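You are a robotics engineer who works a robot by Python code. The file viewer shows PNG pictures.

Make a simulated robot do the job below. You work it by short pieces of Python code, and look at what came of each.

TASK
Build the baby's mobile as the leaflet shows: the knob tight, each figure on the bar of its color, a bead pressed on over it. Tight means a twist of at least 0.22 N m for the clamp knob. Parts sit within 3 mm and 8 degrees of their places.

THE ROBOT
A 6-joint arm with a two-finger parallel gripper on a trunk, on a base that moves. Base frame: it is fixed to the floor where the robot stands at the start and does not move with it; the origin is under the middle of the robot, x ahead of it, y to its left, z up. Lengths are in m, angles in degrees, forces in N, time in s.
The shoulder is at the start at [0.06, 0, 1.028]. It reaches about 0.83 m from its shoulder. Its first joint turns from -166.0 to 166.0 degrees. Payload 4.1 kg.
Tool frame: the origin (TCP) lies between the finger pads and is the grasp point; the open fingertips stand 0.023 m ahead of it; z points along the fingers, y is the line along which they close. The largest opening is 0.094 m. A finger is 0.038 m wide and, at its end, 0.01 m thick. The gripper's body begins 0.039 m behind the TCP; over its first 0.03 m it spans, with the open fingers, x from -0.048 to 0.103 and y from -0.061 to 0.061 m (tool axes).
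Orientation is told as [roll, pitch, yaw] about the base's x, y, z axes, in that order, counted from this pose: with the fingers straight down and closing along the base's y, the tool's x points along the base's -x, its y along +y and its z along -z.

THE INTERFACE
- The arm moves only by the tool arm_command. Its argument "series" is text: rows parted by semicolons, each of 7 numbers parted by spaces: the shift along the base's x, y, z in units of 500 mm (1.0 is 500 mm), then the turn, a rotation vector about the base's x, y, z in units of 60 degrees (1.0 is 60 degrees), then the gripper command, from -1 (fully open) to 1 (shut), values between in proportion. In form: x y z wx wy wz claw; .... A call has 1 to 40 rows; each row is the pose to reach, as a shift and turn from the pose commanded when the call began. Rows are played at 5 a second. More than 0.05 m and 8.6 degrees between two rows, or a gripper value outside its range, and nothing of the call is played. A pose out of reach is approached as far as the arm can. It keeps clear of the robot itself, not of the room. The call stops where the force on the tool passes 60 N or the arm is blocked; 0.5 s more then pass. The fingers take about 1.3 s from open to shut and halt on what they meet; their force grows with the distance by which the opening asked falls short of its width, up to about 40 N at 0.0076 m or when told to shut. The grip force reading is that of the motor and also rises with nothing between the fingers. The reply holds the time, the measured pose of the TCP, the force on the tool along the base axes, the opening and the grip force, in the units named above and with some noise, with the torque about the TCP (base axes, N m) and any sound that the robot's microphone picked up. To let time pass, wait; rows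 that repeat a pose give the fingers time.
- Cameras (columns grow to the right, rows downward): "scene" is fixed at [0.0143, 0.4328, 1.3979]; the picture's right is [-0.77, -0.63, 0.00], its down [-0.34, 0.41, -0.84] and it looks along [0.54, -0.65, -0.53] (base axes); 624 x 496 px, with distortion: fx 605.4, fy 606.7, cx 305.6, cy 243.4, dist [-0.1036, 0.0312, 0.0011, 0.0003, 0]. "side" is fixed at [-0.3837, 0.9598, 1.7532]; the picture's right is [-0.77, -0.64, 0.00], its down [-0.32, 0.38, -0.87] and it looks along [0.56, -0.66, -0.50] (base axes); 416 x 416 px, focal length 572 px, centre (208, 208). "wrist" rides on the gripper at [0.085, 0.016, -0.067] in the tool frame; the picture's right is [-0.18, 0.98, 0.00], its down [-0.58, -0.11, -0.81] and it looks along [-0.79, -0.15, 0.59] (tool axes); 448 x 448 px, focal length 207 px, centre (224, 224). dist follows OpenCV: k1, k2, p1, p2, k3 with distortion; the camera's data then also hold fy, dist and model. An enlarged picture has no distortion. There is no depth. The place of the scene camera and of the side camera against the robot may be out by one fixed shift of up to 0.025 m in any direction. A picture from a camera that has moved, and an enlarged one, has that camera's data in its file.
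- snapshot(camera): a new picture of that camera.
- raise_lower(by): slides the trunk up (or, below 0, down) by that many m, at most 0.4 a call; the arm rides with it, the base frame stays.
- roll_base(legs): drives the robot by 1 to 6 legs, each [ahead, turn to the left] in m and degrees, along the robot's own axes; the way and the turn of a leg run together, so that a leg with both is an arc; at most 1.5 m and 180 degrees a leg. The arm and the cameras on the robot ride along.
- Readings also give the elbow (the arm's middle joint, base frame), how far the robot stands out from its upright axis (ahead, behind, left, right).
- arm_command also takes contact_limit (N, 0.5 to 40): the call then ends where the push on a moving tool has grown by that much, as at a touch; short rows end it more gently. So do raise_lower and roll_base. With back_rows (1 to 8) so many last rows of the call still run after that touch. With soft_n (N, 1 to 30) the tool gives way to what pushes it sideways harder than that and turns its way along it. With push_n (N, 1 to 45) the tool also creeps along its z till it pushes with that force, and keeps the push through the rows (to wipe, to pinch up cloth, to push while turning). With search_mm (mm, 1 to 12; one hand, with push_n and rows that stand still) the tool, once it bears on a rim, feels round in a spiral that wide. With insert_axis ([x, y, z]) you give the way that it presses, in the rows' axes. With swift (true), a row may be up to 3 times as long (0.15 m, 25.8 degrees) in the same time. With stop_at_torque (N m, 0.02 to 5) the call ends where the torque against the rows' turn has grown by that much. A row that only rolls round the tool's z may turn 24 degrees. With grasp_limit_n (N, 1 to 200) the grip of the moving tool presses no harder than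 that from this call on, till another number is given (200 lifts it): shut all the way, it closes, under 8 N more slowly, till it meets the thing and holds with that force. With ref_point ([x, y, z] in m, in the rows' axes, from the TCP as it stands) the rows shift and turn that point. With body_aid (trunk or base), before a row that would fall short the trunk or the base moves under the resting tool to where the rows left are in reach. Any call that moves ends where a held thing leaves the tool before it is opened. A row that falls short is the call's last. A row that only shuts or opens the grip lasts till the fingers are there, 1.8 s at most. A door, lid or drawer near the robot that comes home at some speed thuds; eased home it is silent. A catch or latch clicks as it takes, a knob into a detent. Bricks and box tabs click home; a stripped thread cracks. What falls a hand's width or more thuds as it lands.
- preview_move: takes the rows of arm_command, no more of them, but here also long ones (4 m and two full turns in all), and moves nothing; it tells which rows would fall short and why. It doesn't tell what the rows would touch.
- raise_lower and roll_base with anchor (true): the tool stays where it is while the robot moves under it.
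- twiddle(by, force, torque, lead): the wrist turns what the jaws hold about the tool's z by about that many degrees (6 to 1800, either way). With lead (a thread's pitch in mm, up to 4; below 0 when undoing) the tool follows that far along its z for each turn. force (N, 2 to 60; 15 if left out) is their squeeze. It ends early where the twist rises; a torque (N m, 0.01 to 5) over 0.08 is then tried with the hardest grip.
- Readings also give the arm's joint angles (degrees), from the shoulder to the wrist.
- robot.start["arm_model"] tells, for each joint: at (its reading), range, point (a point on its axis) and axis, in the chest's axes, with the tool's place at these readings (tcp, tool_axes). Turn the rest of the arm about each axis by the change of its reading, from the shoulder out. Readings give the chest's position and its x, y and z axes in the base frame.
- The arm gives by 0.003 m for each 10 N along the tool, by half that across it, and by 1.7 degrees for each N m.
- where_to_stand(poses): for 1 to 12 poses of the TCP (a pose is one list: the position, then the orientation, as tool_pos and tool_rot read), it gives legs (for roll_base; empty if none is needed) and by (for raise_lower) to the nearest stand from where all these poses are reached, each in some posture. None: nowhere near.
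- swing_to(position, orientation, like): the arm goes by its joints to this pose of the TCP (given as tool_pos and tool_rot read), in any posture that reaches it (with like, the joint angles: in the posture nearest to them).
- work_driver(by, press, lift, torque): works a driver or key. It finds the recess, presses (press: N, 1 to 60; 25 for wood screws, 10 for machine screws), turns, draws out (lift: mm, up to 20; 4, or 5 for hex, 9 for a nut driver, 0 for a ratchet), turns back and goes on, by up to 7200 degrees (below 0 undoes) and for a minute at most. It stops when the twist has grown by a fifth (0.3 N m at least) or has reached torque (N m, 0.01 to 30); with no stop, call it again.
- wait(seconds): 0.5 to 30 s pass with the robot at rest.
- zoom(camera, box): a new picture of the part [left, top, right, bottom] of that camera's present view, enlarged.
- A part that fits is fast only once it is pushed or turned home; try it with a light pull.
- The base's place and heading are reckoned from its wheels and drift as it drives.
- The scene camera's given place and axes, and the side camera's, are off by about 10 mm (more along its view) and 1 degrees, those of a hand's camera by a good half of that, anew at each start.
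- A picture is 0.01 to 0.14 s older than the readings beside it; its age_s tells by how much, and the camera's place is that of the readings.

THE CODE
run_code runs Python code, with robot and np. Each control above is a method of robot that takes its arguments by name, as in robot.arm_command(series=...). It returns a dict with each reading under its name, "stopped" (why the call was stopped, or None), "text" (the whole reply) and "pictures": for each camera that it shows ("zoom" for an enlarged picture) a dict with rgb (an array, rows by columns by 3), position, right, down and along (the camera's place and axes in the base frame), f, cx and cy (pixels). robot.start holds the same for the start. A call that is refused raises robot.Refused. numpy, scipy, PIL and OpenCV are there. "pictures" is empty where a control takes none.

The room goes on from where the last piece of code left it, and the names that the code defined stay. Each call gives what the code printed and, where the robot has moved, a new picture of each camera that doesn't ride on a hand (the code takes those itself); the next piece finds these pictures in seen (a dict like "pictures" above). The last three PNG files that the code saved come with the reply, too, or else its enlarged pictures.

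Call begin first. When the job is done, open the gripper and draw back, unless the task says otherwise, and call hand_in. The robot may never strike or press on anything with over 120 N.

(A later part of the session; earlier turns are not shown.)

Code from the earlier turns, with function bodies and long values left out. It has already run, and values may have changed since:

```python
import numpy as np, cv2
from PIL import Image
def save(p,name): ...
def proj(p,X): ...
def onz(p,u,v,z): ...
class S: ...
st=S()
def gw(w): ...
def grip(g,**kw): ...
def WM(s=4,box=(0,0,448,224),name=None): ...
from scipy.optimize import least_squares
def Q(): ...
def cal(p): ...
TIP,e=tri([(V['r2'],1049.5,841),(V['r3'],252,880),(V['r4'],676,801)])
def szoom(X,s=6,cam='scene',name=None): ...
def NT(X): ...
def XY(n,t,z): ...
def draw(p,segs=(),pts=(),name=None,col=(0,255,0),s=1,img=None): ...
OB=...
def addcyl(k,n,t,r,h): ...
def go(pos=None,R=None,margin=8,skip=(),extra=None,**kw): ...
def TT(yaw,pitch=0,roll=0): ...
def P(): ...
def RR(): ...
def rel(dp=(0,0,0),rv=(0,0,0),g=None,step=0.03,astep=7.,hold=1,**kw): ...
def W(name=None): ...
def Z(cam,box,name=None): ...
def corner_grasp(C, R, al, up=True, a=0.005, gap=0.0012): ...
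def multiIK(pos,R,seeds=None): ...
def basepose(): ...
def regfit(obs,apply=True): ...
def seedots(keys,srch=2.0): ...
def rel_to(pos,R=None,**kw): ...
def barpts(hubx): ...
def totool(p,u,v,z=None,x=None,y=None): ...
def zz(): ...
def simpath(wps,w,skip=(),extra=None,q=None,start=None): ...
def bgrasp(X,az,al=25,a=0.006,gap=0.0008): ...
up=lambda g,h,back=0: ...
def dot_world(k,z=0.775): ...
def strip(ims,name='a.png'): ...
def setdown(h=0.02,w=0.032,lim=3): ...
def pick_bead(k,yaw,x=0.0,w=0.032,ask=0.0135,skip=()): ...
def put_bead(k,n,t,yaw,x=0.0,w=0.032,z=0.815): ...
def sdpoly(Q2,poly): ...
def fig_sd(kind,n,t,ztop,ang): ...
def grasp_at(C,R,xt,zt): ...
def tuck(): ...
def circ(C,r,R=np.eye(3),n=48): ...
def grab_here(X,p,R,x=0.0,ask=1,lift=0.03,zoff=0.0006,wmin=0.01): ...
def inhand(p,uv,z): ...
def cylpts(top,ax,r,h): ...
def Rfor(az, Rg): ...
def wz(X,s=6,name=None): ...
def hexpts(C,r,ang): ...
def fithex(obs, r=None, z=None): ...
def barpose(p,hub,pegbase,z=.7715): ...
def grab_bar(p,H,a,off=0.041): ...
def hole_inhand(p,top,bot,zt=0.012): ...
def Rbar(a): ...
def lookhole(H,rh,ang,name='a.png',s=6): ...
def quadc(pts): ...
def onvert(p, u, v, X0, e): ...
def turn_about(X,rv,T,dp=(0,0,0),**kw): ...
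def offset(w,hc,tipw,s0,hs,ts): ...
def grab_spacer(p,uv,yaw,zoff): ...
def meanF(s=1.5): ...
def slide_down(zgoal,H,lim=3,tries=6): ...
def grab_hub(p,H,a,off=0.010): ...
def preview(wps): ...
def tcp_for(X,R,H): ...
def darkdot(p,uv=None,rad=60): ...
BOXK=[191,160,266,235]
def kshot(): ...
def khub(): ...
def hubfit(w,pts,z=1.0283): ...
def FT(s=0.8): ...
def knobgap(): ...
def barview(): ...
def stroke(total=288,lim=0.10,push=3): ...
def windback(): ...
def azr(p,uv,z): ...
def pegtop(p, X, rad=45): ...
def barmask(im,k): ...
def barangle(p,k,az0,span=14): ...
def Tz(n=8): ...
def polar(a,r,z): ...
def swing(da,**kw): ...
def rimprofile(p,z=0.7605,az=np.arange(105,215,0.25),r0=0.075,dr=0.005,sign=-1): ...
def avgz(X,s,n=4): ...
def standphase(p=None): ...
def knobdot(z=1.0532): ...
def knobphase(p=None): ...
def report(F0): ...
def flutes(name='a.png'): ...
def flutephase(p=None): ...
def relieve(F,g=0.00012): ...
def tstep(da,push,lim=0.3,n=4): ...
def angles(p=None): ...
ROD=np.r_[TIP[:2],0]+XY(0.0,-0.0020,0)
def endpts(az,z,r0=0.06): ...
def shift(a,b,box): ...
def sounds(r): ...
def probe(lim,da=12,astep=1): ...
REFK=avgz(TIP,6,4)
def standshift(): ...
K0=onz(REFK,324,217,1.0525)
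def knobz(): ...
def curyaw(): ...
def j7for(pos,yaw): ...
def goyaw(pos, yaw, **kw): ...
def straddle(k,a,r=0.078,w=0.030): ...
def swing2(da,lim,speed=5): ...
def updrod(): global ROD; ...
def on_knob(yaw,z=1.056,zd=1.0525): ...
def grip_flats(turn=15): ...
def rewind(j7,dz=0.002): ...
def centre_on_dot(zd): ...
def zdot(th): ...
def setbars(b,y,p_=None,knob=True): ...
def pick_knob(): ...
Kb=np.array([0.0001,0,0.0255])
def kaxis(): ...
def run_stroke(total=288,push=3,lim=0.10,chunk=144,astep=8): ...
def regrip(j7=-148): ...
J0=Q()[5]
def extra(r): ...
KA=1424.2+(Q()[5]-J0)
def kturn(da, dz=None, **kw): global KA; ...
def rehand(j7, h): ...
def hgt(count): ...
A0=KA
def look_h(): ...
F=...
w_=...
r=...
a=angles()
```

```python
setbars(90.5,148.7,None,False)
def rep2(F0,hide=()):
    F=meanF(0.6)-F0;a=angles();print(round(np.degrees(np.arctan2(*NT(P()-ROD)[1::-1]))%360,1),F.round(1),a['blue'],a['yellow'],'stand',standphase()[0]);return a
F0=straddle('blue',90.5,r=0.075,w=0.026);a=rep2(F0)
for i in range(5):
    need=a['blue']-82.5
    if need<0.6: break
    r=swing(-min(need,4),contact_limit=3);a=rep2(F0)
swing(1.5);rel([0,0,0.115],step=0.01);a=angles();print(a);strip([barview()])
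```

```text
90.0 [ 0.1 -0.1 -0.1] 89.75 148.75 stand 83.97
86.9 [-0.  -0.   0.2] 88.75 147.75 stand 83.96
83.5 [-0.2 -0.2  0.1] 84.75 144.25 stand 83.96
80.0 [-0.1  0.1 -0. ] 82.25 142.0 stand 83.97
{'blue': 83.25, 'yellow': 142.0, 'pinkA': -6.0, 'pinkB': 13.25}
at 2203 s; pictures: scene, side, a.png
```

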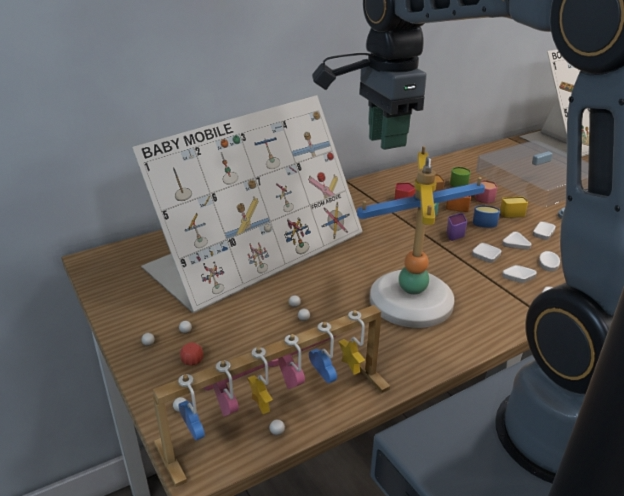

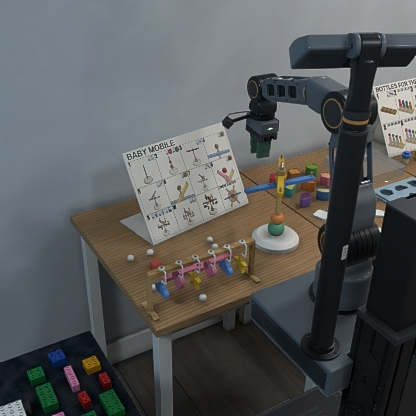

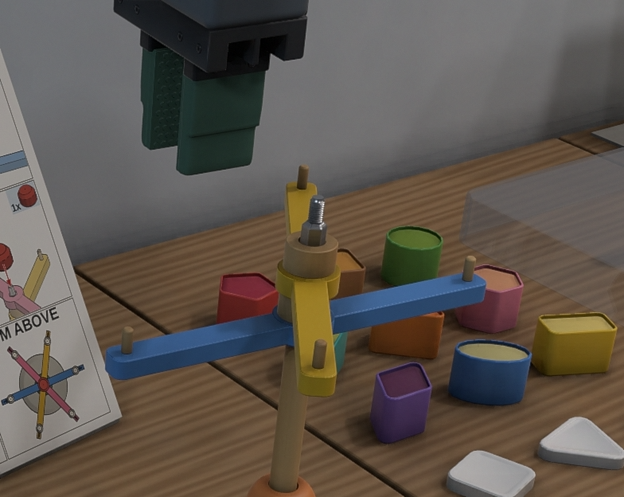

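```python
setbars(83.2,142,None,False)
goyaw(XY(0.53,0.10,1.08),91,step=0.02,g=gw(0.048));go(XY(0.520,0.092,0.835),TT(91),step=0.02,hold=3)
p=cal(WM(4,(112,56,336,280)));Hp=XY(0.520,0.0815,.7715);draw(p,pts=[Hp],name='a.png')
```

```text
at 2213 s; pictures: scene, side, a.png
```

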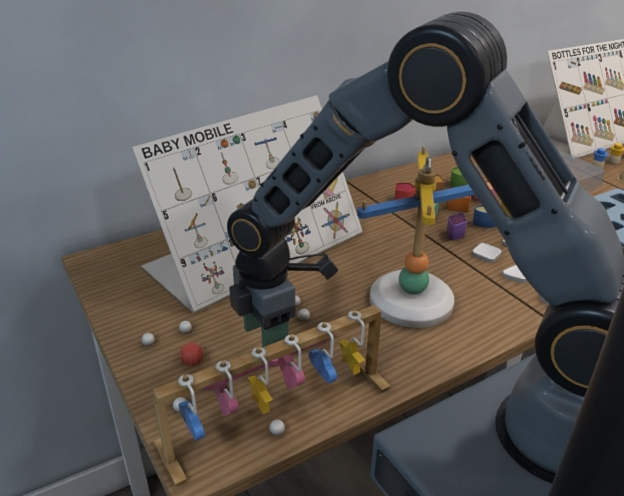

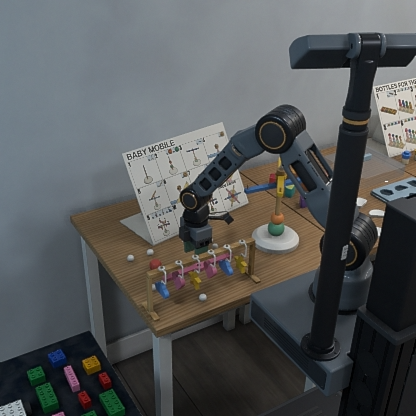

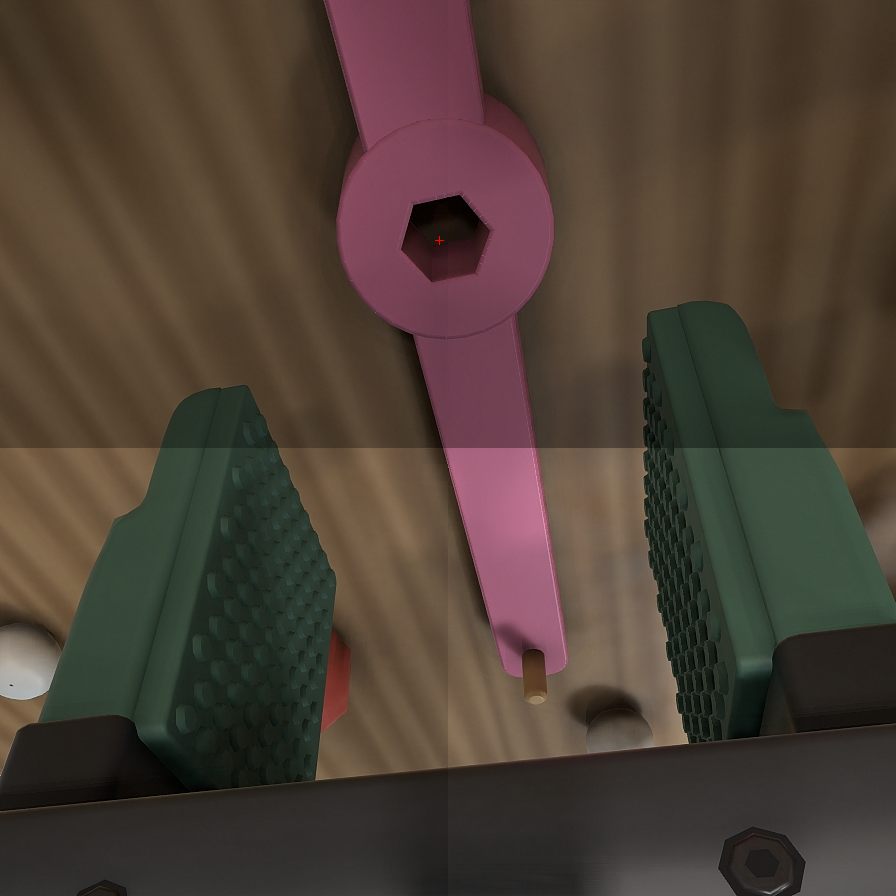

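```python
H,a,L=barpose(p,(446,238),(533,656));print(NT(H),a,L)
pg,pg2=grab_hub(p,H,a);draw(pg2,s=2,name='a.png')
```

```text
[0.519  0.0814 0.7715] -88.66702295814265 0.10998522929750407
grip 0.0332 39.8
at 2221 s; pictures: scene, side, a.png
```

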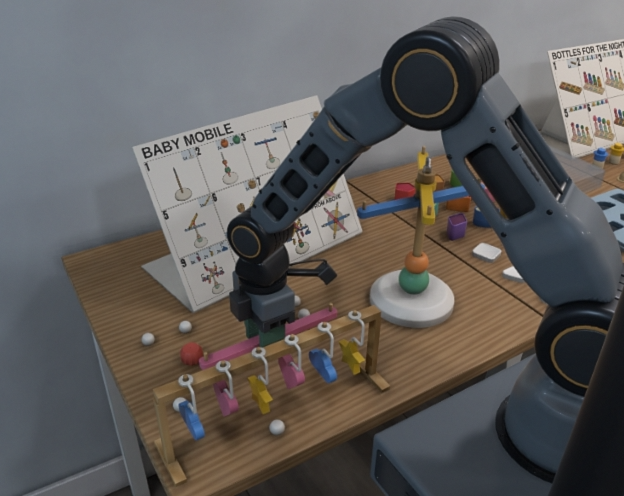

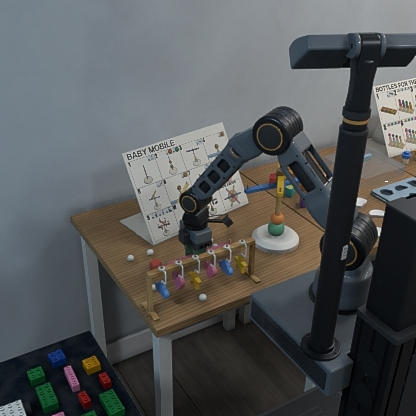

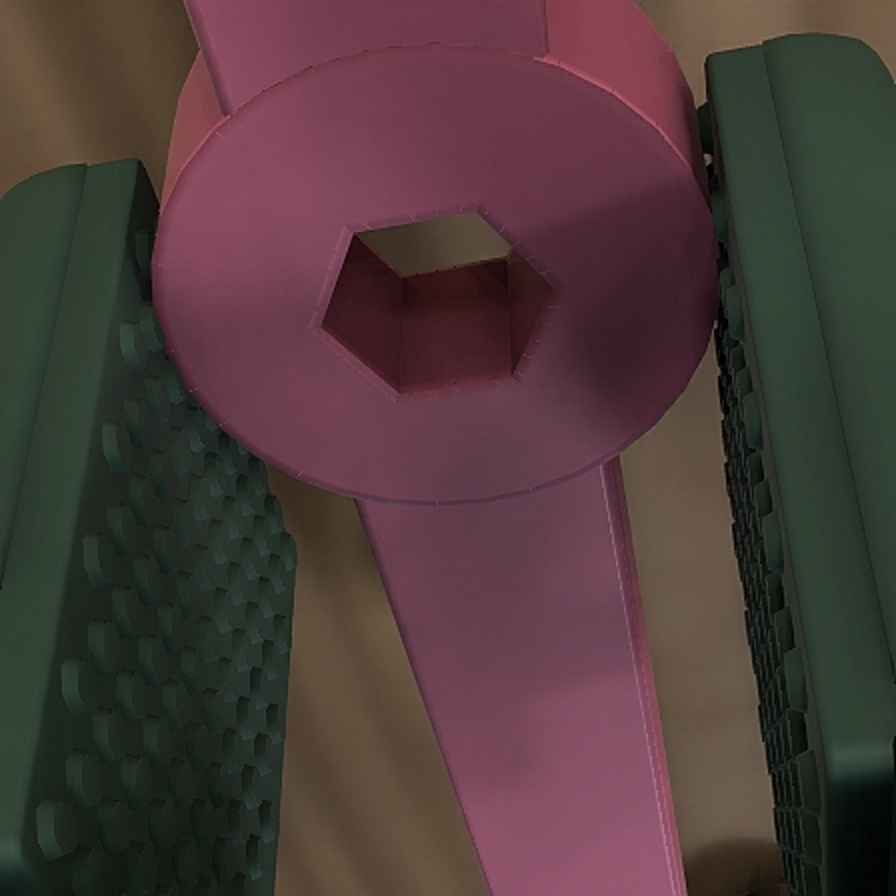

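```python
Hb,rh,ah=hole_inhand(pg2,[(u/2,v/2) for u,v in [(355,232),(477,211),(553,288),(514,375),(400,392),(320,325)]],[(201,138.5),(254.5,129)])
Rgrab=RR().copy()
del OB['pink']; st.held=barpts(Hb[0])-[0,0,.002]
R1=Rbar(24-180);TIPN=np.r_[ROD[:2],1.042]
G=np.r_[ROD[:2],1.078]-R1[:,0]*(Hb[0]+0.012)-R1[:,1]*0.030
for wp in [(XY(0.53,0.11,0.90),RR()),(XY(0.53,0.11,1.09),RR()),(XY(0.53,-0.05,1.095),Rbar(-130)),(G+[0,0,.012],R1),(G,R1)]: go(*wp,step=0.02,astep=5)
rel(hold=2);wq=wz(TIPN,6);draw(wq,pts=[TIPN],s=1,name='b.png')
```

```text
centre [11.3664 -0.1017 12.    ] r [7.01 7.02 6.98 7.12 7.   7.14] flat normal (tool) deg -0.1
0.022 [[1.0, 0.2], [1.2, 0.1]]
0.023 [[0.3, 0.1], [0.4, 0.1]]
0.024 [[-0.5, -0.1], [-0.4, -0.0]]
at 2231 s; pictures: scene, side, b.png
```

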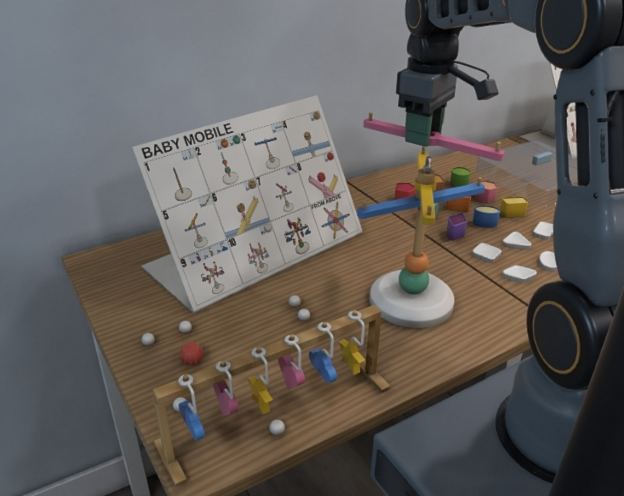

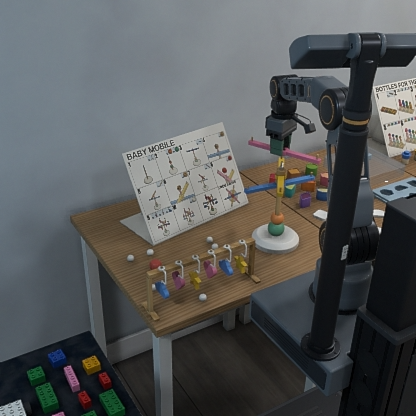

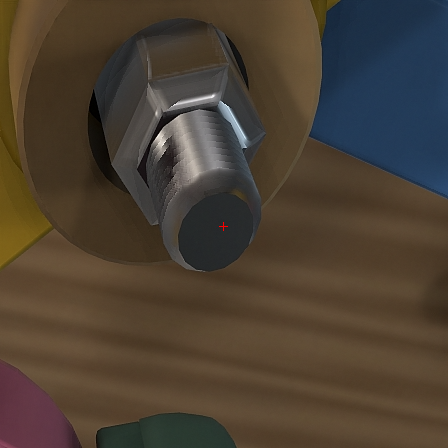

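```python
Xt=onz(wq,215.5,232,1.0418);Hw=wq['T']+wq['R']@Hb;dp=Xt-Hw
rel([dp[0],dp[1],0],step=0.008,hold=2)
r=rel([0,0,1.0425-Hw[2]],step=0.002,contact_limit=2.5,hold=2);print(r['stopped'])
w,C=lookhole(Hb,rh,ah);print(NT(C))
```

```text
None
[ 0.5259 -0.2059  1.0431]
at 2236 s; pictures: scene, side, a.png
```

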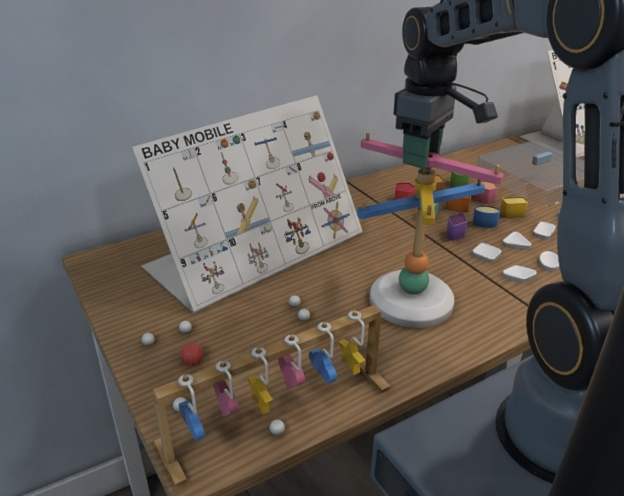

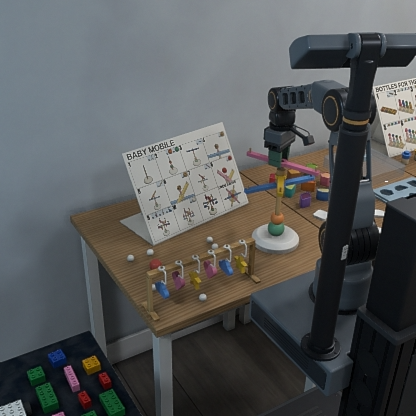

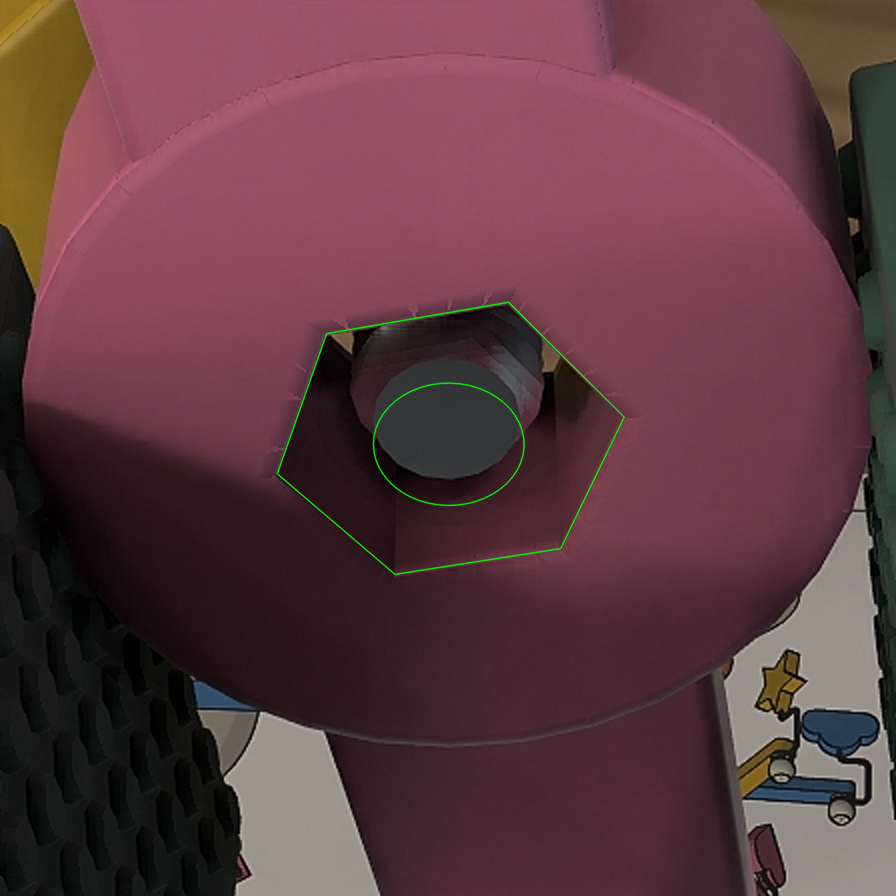

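```python
rel(RR()[:,0]*0.0003,hold=1)
ok=slide_down(1.0305,Hb);print(ok);assert ok
r=rel([0,0,-0.006],step=0.001,contact_limit=4);w=cal(W());print(bool(r['stopped']),NT(w['T']+w['R']@Hb),meanF(1))
rel([0,0,0.0003]);grip(gw(0.046));st.held=None
rel([0,0,0.065],step=0.008,hold=1);a=angles();print(a,standphase());setbars(a['blue'],a['yellow'],24,False)
FREE6=avgz(TIP,6,4);FREESH=standshift();save(szoom(TIP-[0,0,.03]),'a.png')
go(XY(0.575,0.15,1.08),TT(0),step=0.025,g=gw(0.05))
Xin=pick_knob()
R1=TT(136);Gk=np.r_[ROD[:2],1.0785]-R1[:,0]*0.030
for wp in [(XY(0.585,0.19,1.0),TT(45)),(XY(0.56,0.02,1.11),TT(100)),(Gk+[0,0,.025],R1),(Gk,R1)]: go(*wp,step=0.02,astep=6,margin=6)
rel(hold=2);wq=wz(np.r_[ROD[:2],1.042],6);draw(wq,s=1,name='b.png')
```

```text
True
True [ 0.5251 -0.206   1.0275] [-0.2377 -0.0865  0.22  ]
{'blue': 83.25, 'yellow': 142.25, 'pinkA': 22.75, 'pinkB': 24.25} (np.float64(83.98), np.float64(0.063))
dot off [-0.33 -1.09  0.  ]
dot off [-0.2   0.79  0.  ]
0.0339 [ 0.5665 -0.1945  1.6   ]
at 2270 s; pictures: scene, side, a.png, b.png
```

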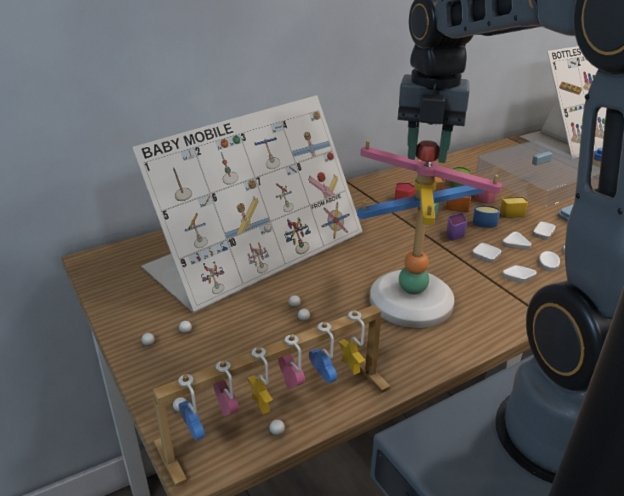

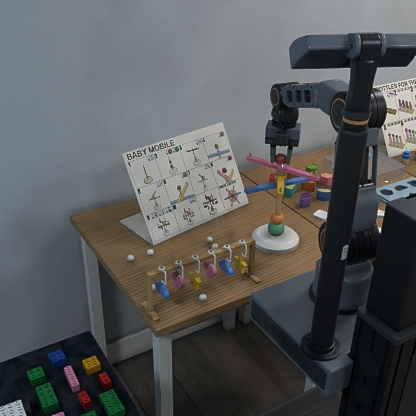

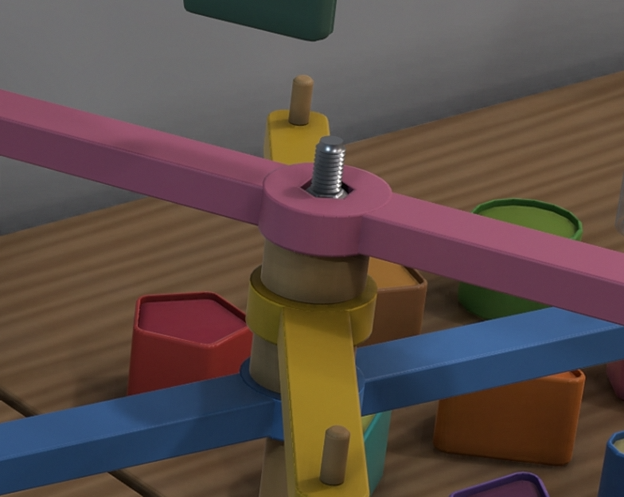

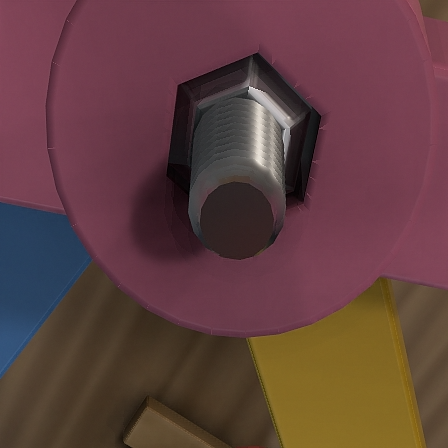

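```python
Xt=onz(wq,237.5,220.5,1.0420);C=wq['T']+wq['R']@Kb;dp=Xt-C
rel([dp[0],dp[1],0],step=0.006,hold=1);rel([0,0,dp[2]+0.002],step=0.002,contact_limit=2.5,hold=2)
Kd=K0+standshift();s0=szoom(TIP+[0,0,.01]);zk=P()[2]-0.001;uv0=proj(s0,np.r_[Kd[:2],zk])[0]
def knobtop_u(p,v):
    im=p['rgb'].astype(np.float32);red=(im[...,0]-im[...,1])/(im.sum(2)+10)>0.15
    rows=[np.where(red[y,240:400])[0] for y in range(int(v)+22,int(v)+30)];return np.mean([(r_[0]+r_[-1]+1)/2+240 for r_ in rows]),int(v)+26
u,v=knobtop_u(s0,uv0[1]);ua=uv0[0]-0.122*(v-uv0[1]);print('side error mm',(u-ua)/3.8)
if abs(u-ua)>1.5: rel(-np.array(s0['right'])*[1,1,0]*np.clip((u-ua)/3800,-.0015,.0015),hold=2)
r=rel([0,0,-0.015],step=0.001,contact_limit=3.5,hold=1);F=meanF(0.8);print(r['stopped'],P()[2],F);st.held=None;relieve(F)
assert r['stopped'] and P()[2]<1.063
KA=0;A0=0
kturn(30,astep=5,push_n=3);rel([0,0,0.001],hold=1);look_h()
for k in range(4):
    for j in range(2):
        r=kturn(150,push_n=3,stop_at_torque=0.09);relieve(np.array(r['contact_force']))
        assert not r['stopped'],KA
    rel([0,0,0.001],hold=1);look_h()
print(angles(),standphase());strip([szoom(TIP,6)])
```

```text
side error mm 0.4610930558305881
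stopped in row 7: the force on the tool changed by as much as was asked; the commanded pose now lies on the row's line, as far along as the tool got 1.0669999999999995 [ 0.0414 -0.419   0.29  ]
Traceback (most recent call last):
  File "code210", line 10, in <module>
    assert r['stopped'] and P()[2]<1.063
           ^^^^^^^^^^^^^^^^^^^^^^^^^^^^^
AssertionError
at 2276 s; pictures: scene, side, 2841_zoom.png, 2842_zoom.png, 2843_zoom.png
```

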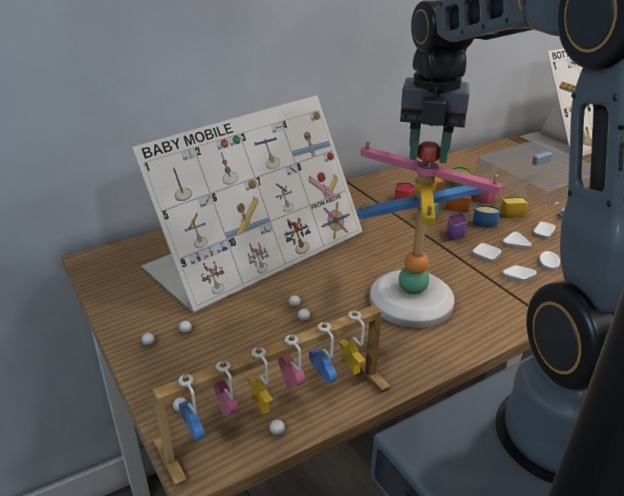

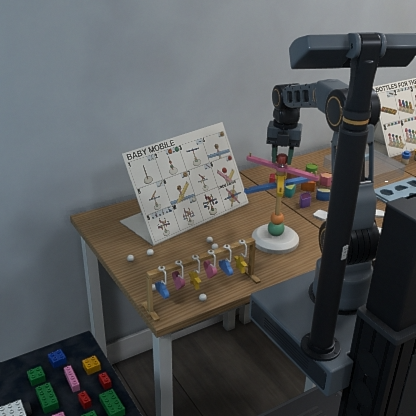

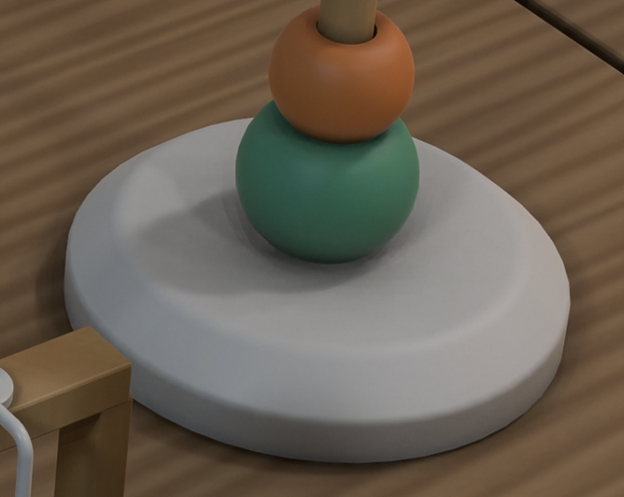

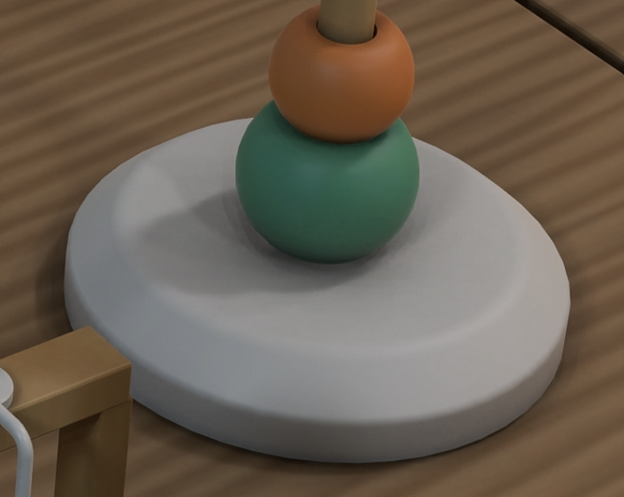

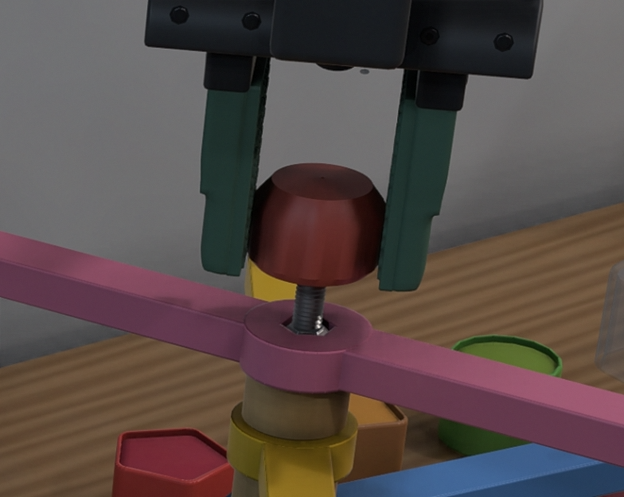

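```python
rel([0,0,0.002],hold=2)
rim=np.array([onz(wq,u,v,1.0283) for u,v in [(46,115),(80,232),(158,310),(250,336),(375,280),(436,135),(66,25)]])
s_=least_squares(lambda x:np.hypot(*(rim[:,:2]-x[:2]).T)-x[2],[Xt[0],Xt[1],.017]);hubc=s_.x;print('hub minus tip',(hubc[:2]-Xt[:2])*1000,hubc[2],s_.fun*1000)
w,Hc,s0=khub();Kd=K0+standshift();s0=szoom(TIP+[0,0,.01]);draw(s0,[np.array([Kd-[0,0,.05],Kd+[0,0,.03]])],s=2,name='b.png')
```

```text
hub minus tip [-0.3274 -0.2319] 0.01659189401017902 [ 0.18   -0.1464 -0.182   0.1567  0.1245 -0.137   0.0042]
[ 0.5236 -0.2043  1.0426]
at 2277 s; pictures: scene, side, a.png, b.png
```

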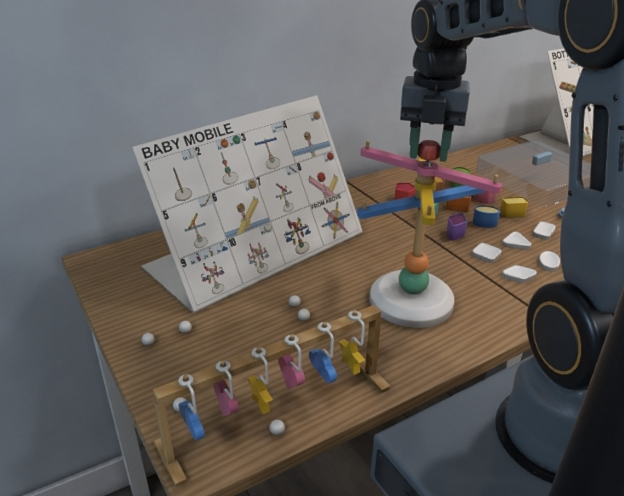

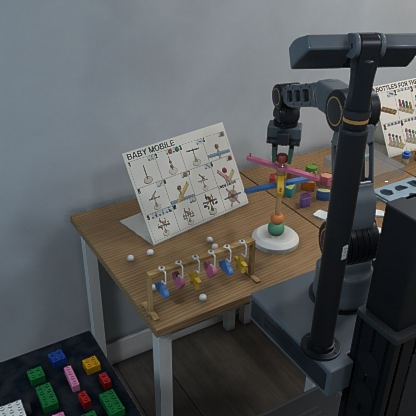

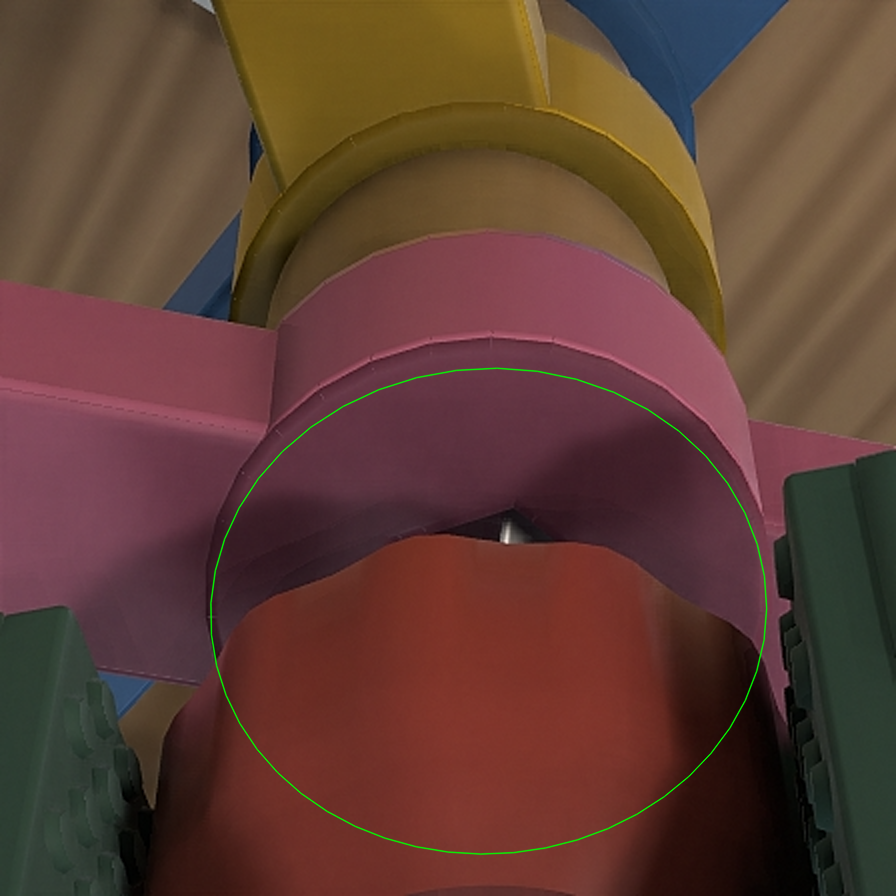

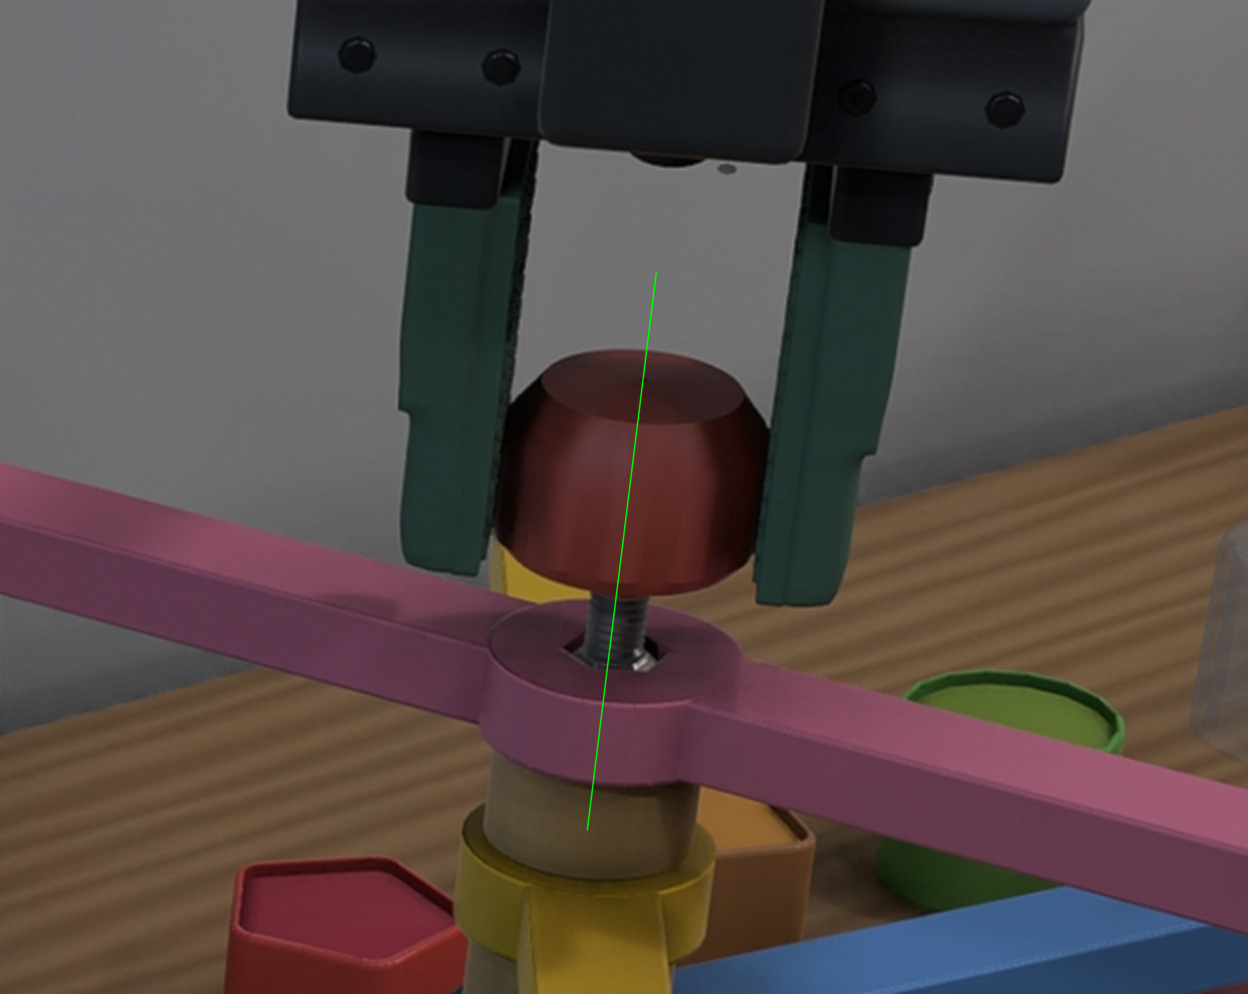

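```python
hc_=hubfit(w,[(208,600),(219,498),(268,430),(372,360),(492,337),(612,356),(700,410),(752,485)])
d=hc_-Hc[:2];print(NT(np.r_[d,0])*1000)
rel([d[0]*.85,d[1]*.85,0],hold=2)
r=rel([0,0,-0.015],step=0.001,contact_limit=3.5,hold=1);F=meanF(0.8);print(r['stopped'],P()[2],F);st.held=None;relieve(F)
assert r['stopped'] and P()[2]<1.0625
KA=0;A0=0
kturn(30,astep=5,push_n=3);rel([0,0,0.001],hold=1);look_h()
for k in range(4):
    for j in range(2):
        r=kturn(150,push_n=3,stop_at_torque=0.09);relieve(np.array(r['contact_force']))
        assert not r['stopped'],KA
    rel([0,0,0.001],hold=1);look_h()
print(angles(),standphase());strip([szoom(TIP,6)])
```

```text
[-0.04  0.32  0.03 -0.14 -0.21  0.02  0.16  0.11]
[ 1.1228 -1.543   0.    ]
stopped in row 6: the force on the tool changed by as much as was asked; the commanded pose now lies on the row's line, as far along as the tool got 1.0648999999999995 [-0.2435  0.1234 -0.33  ]
Traceback (most recent call last):
  File "code212", line 5, in <module>
    assert r['stopped'] and P()[2]<1.0625
           ^^^^^^^^^^^^^^^^^^^^^^^^^^^^^^
AssertionError
at 2280 s; pictures: scene, side
```

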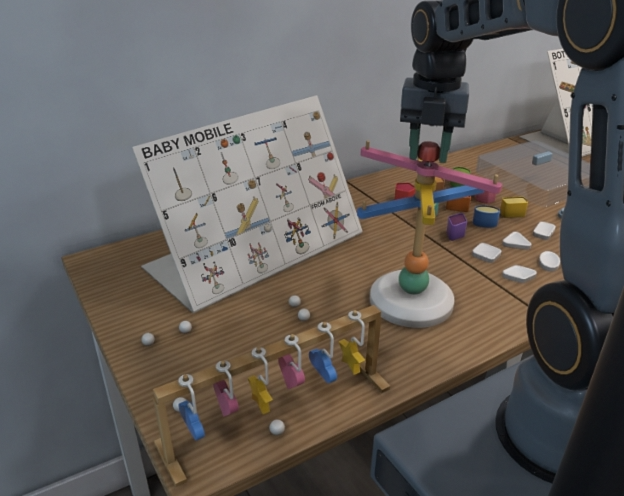

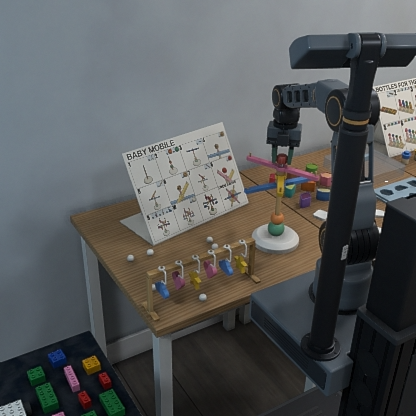

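```python
for i in range(3):
    r=rel([0,0,-0.010],step=0.001,contact_limit=4,hold=1);F=meanF(0.8);w=cal(Z('wrist',BOXK));X=totool(w,*darkdot(w),z=0.0016)
    kz=knobz()[0];print(bool(r['stopped']),P()[2],F,X*1000,kz);relieve(F)
    if kz<5.6: break
strip([szoom(TIP,6)])
```

```text
True 1.0578999999999996 [-2.0551  1.6246  0.07  ] [ 0.5097 -0.1376  1.6   ] 5.289
at 2283 s; pictures: scene, side, a.png
```

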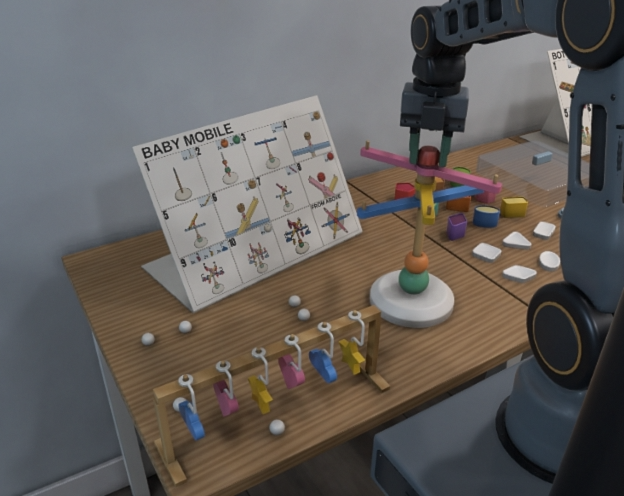

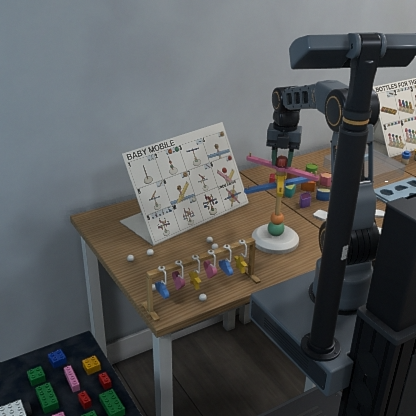

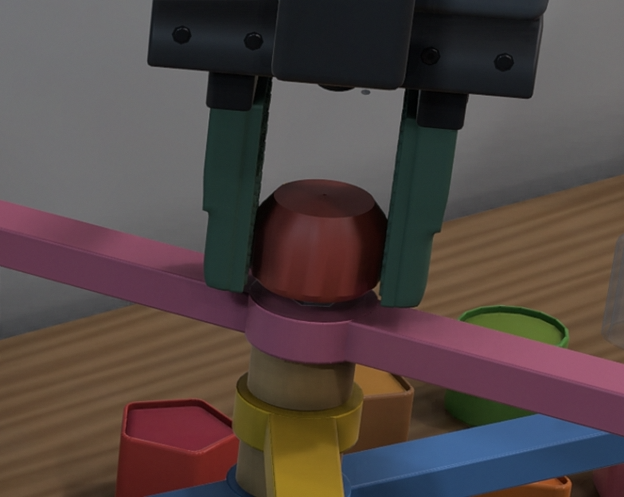

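```python
KA=0;A0=0
kturn(30,astep=5,push_n=3);rel([0,0,0.001],hold=1);look_h()
for k in range(4):
    for j in range(2):
        r=kturn(150,push_n=3,stop_at_torque=0.09);relieve(np.array(r['contact_force']))
        assert not r['stopped'],KA
    rel([0,0,0.001],hold=1);look_h()
print(angles(),standphase());strip([szoom(TIP,6)])
```

```text
angle 30 count 30 height 5.185 line 5.23 0.034 -149.8
angle 330 count 330 height 4.15 line 4.16 0.0339 -149.9
angle 629 count 629 height 3.128 line 3.09 0.0338 -149.8
angle 929 count 929 height 2.033 line 2.01 0.0343 -150.1
angle 1230 count 1230 height 0.95 line 0.94 0.0339 -149.9
{'blue': 81.5, 'yellow': 140.5, 'pinkA': 21.5, 'pinkB': 23.25} (np.float64(82.71), np.float64(0.06))
at 2361 s; pictures: scene, side, a.png
```

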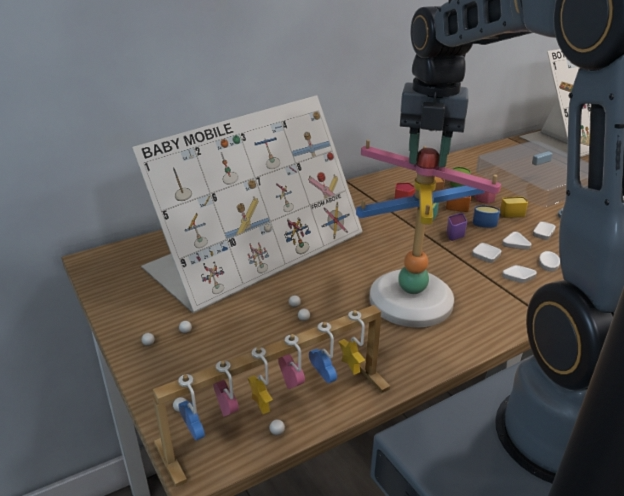

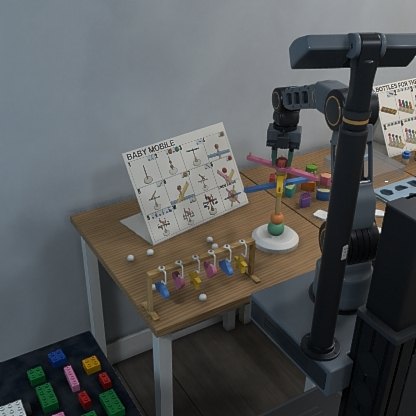

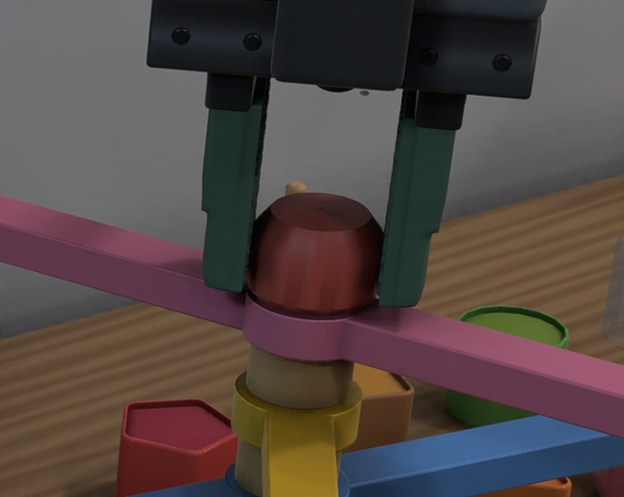

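```python
updrod();print(standphase(),angles())
rel([0,0,0],hold=6,push_n=14);T,F=Tz(2);relieve(F)
def kstep(da,n=3,astep=1.5,push=14):
    r=kturn(da,dz=0,astep=astep,push_n=push);T,F=Tz(n);a=angles()
    print(round(KA,1),r['wrist_torque'][2],T[2],F,r['width'],list(a.values()),standphase()[0],extra(r));relieve(F);return r,T,a
while KA<1390:
    r,T,a=kstep(15)
    if T[2]>0.2: break
while KA<1445:
    r,T,a=kstep(3,4,0.6)
    if T[2]>0.3: break
print(Q())
```

```text
stand shift [ 2.9961 -0.832 ]
(np.float64(82.82), np.float64(0.064)) {'blue': 82.25, 'yellow': 141.0, 'pinkA': 21.75, 'pinkB': 23.0}
1244.5 0.05 0.017 [-0.5  0.9 12.8] 0.0339 [82.25, 141.0, 21.75, 23.0] 82.81 []
1259.6 0.01 -0.01 [-0.7  0.9 12.6] 0.0339 [82.25, 141.0, 21.75, 23.0] 82.85 []
1274.4 0.06 0.033 [ 0.1 -0.3 13.3] 0.0339 [82.25, 141.0, 21.75, 23.0] 82.83 []
1289.6 0.04 0.047 [-1.9 -1.6 15.7] 0.0339 [82.25, 141.0, 21.75, 23.0] 82.84 []
1304.5 0.03 0.033 [-0.  -0.3 15.5] 0.0339 [82.25, 141.0, 21.5, 23.0] 82.82 []
1319.3 0.04 0.03 [-1.9  2.  13. ] 0.0339 [82.25, 141.0, 21.5, 23.0] 82.83 []
1334.3 0.07 0.007 [-0.9  0.6 14.9] 0.0339 [82.25, 141.0, 21.75, 23.0] 82.84 []
1349.5 0.05 0.037 [-0.9  0.8 14.9] 0.0339 [82.25, 140.75, 21.25, 22.75] 82.87 []
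1364.3 0.08 0.003 [-2.5  3.1 12.8] 0.0339 [81.5, 139.0, 18.25, 20.0] 82.85 []
1379.3 0.08 0.047 [ 1.6  2.5 12.7] 0.0339 [80.75, 136.75, 14.75, 16.0] 82.87 []
1394.2 0.07 0.04 [-0.3  0.6 15. ] 0.0339 [80.5, 135.25, 12.0, 13.25] 82.85 []
1397.4 0.02 0.045 [-0.6  0.5 15. ] 0.0339 [80.25, 135.25, 11.5, 12.75] 82.84 []
1400.0 0.14 0.07 [-0.4  0.6 15.1] 0.0339 [80.25, 135.0, 11.25, 12.25] 82.83 []
1403.0 0.11 0.062 [-0.7  0.9 12.9] 0.0339 [80.25, 134.75, 11.0, 12.0] 82.85 []
1405.7 0.12 0.122 [-0.4  0.8 12.7] 0.0339 [80.25, 134.75, 10.75, 12.0] 82.86 []
1408.5 0.13 0.115 [ 1.7  1.7 15.3] 0.0339 [80.25, 134.75, 10.75, 11.75] 82.87 []
1411.4 0.14 0.108 [-0.8  0.8 14.8] 0.0339 [80.25, 134.75, 10.75, 11.75] 82.88 []
1414.3 0.13 0.102 [-0.7  0.8 12.8] 0.0339 [80.25, 134.75, 10.5, 11.75] 82.83 []
1417.2 0.14 0.143 [-0.8  0.9 14.9] 0.0339 [80.25, 134.75, 10.5, 11.75] 82.85 []
1420.2 0.14 0.125 [-0.8  0.8 12.7] 0.0339 [80.25, 134.75, 10.5, 11.5] 82.86 []
1423.2 0.19 0.138 [-0.7  0.8 15. ] 0.0339 [80.25, 134.75, 10.25, 11.5] 82.83 []
1426.1 0.18 0.138 [ 1.   2.4 14.6] 0.0339 [80.25, 134.75, 10.25, 11.25] 82.85 []
1429.0 0.19 0.14 [-0.9  1.  14.8] 0.0339 [80.25, 134.75, 10.0, 11.25] 82.85 []
1432.0 0.14 0.148 [-0.7  0.8 15. ] 0.0339 [80.25, 134.75, 10.0, 11.0] 82.87 []
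1434.9 0.14 0.158 [-0.8  0.9 12.8] 0.0339 [80.0, 134.75, 10.0, 11.0] 82.83 []
1437.9 0.16 0.165 [-1.   0.9 14.9] 0.0339 [80.0, 134.75, 10.0, 11.0] 82.86 []
1441.0 0.19 0.143 [-0.9  0.6 12.9] 0.0339 [80.0, 134.75, 10.0, 11.0] 82.82 []
1443.9 0.13 0.158 [-0.9  0.8 15.1] 0.0339 [80.0, 134.75, 9.75, 10.75] 82.81 []
1446.8 0.18 0.158 [-0.7  1.  12.7] 0.0339 [80.0, 134.75, 9.75, 10.75] 82.84 []
[ 13.2   7.3 104.3  -0.1  68.2  69. ]
at 2473 s; pictures: scene, side, 3150_zoom.png, 3156_zoom.png, 3157_zoom.png
```

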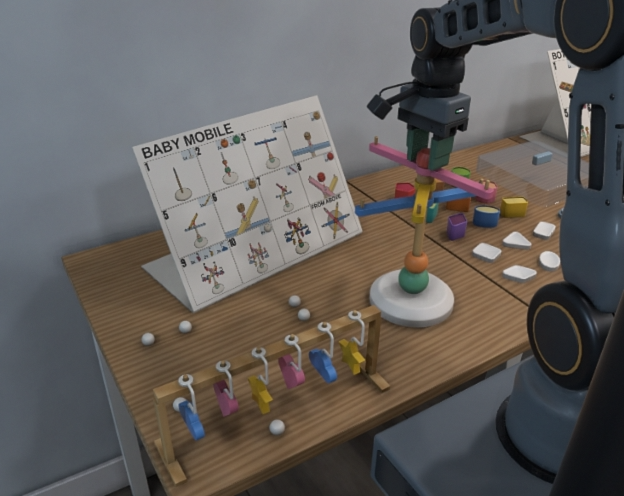

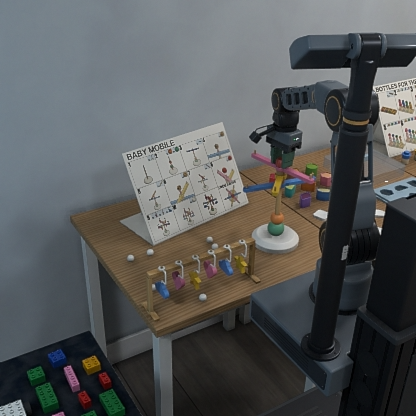

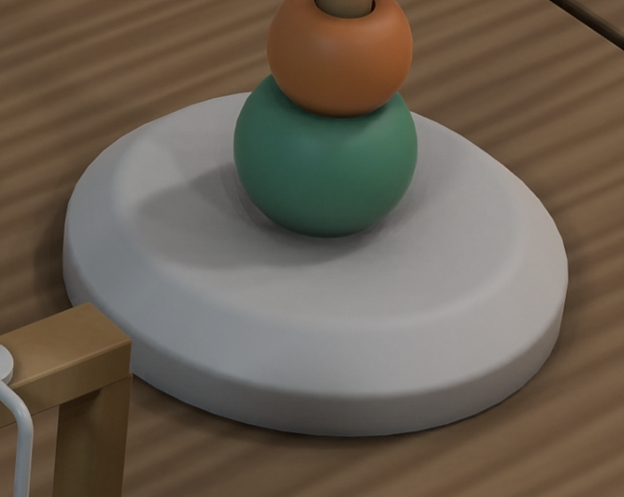

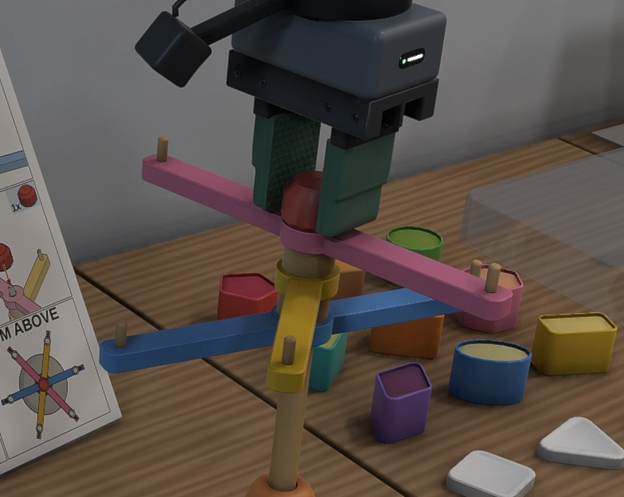

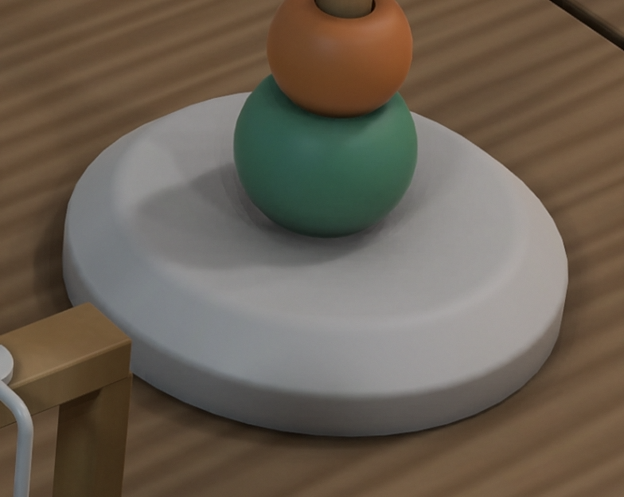

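```python
rel([0,0,0.0035],hold=2);grip(gw(0.046));rel([0,0,0.045],step=0.008)
print(KA,hgt(KA),knobz(),angles())
nk=avgz(TIP,6,4);d=standshift()
A=np.hstack([np.clip(q['rgb'][180:490,235:405]*1.6,0,255).astype(np.uint8) for q in (FREE6,nk,REFK)]);Image.fromarray(cv2.resize(A,None,fx=2.8,fy=2.8,interpolation=cv2.INTER_CUBIC)).save('a.png')
print('expected image shift from stand', proj(nk,K0+d)-proj(nk,K0+FREESH), proj(nk,K0)-proj(nk,K0+FREESH))
```

```text
1446.8000000000006 0.16503039999999736 (np.float64(0.474), array([ 3.0253, -0.8521])) {'blue': 80.25, 'yellow': 135.0, 'pinkA': 10.25, 'pinkB': 11.25}
expected image shift from stand [[-2.4316 -1.7416]] [[2.7257 2.9262]]
at 2477 s; pictures: scene, side, a.png
```

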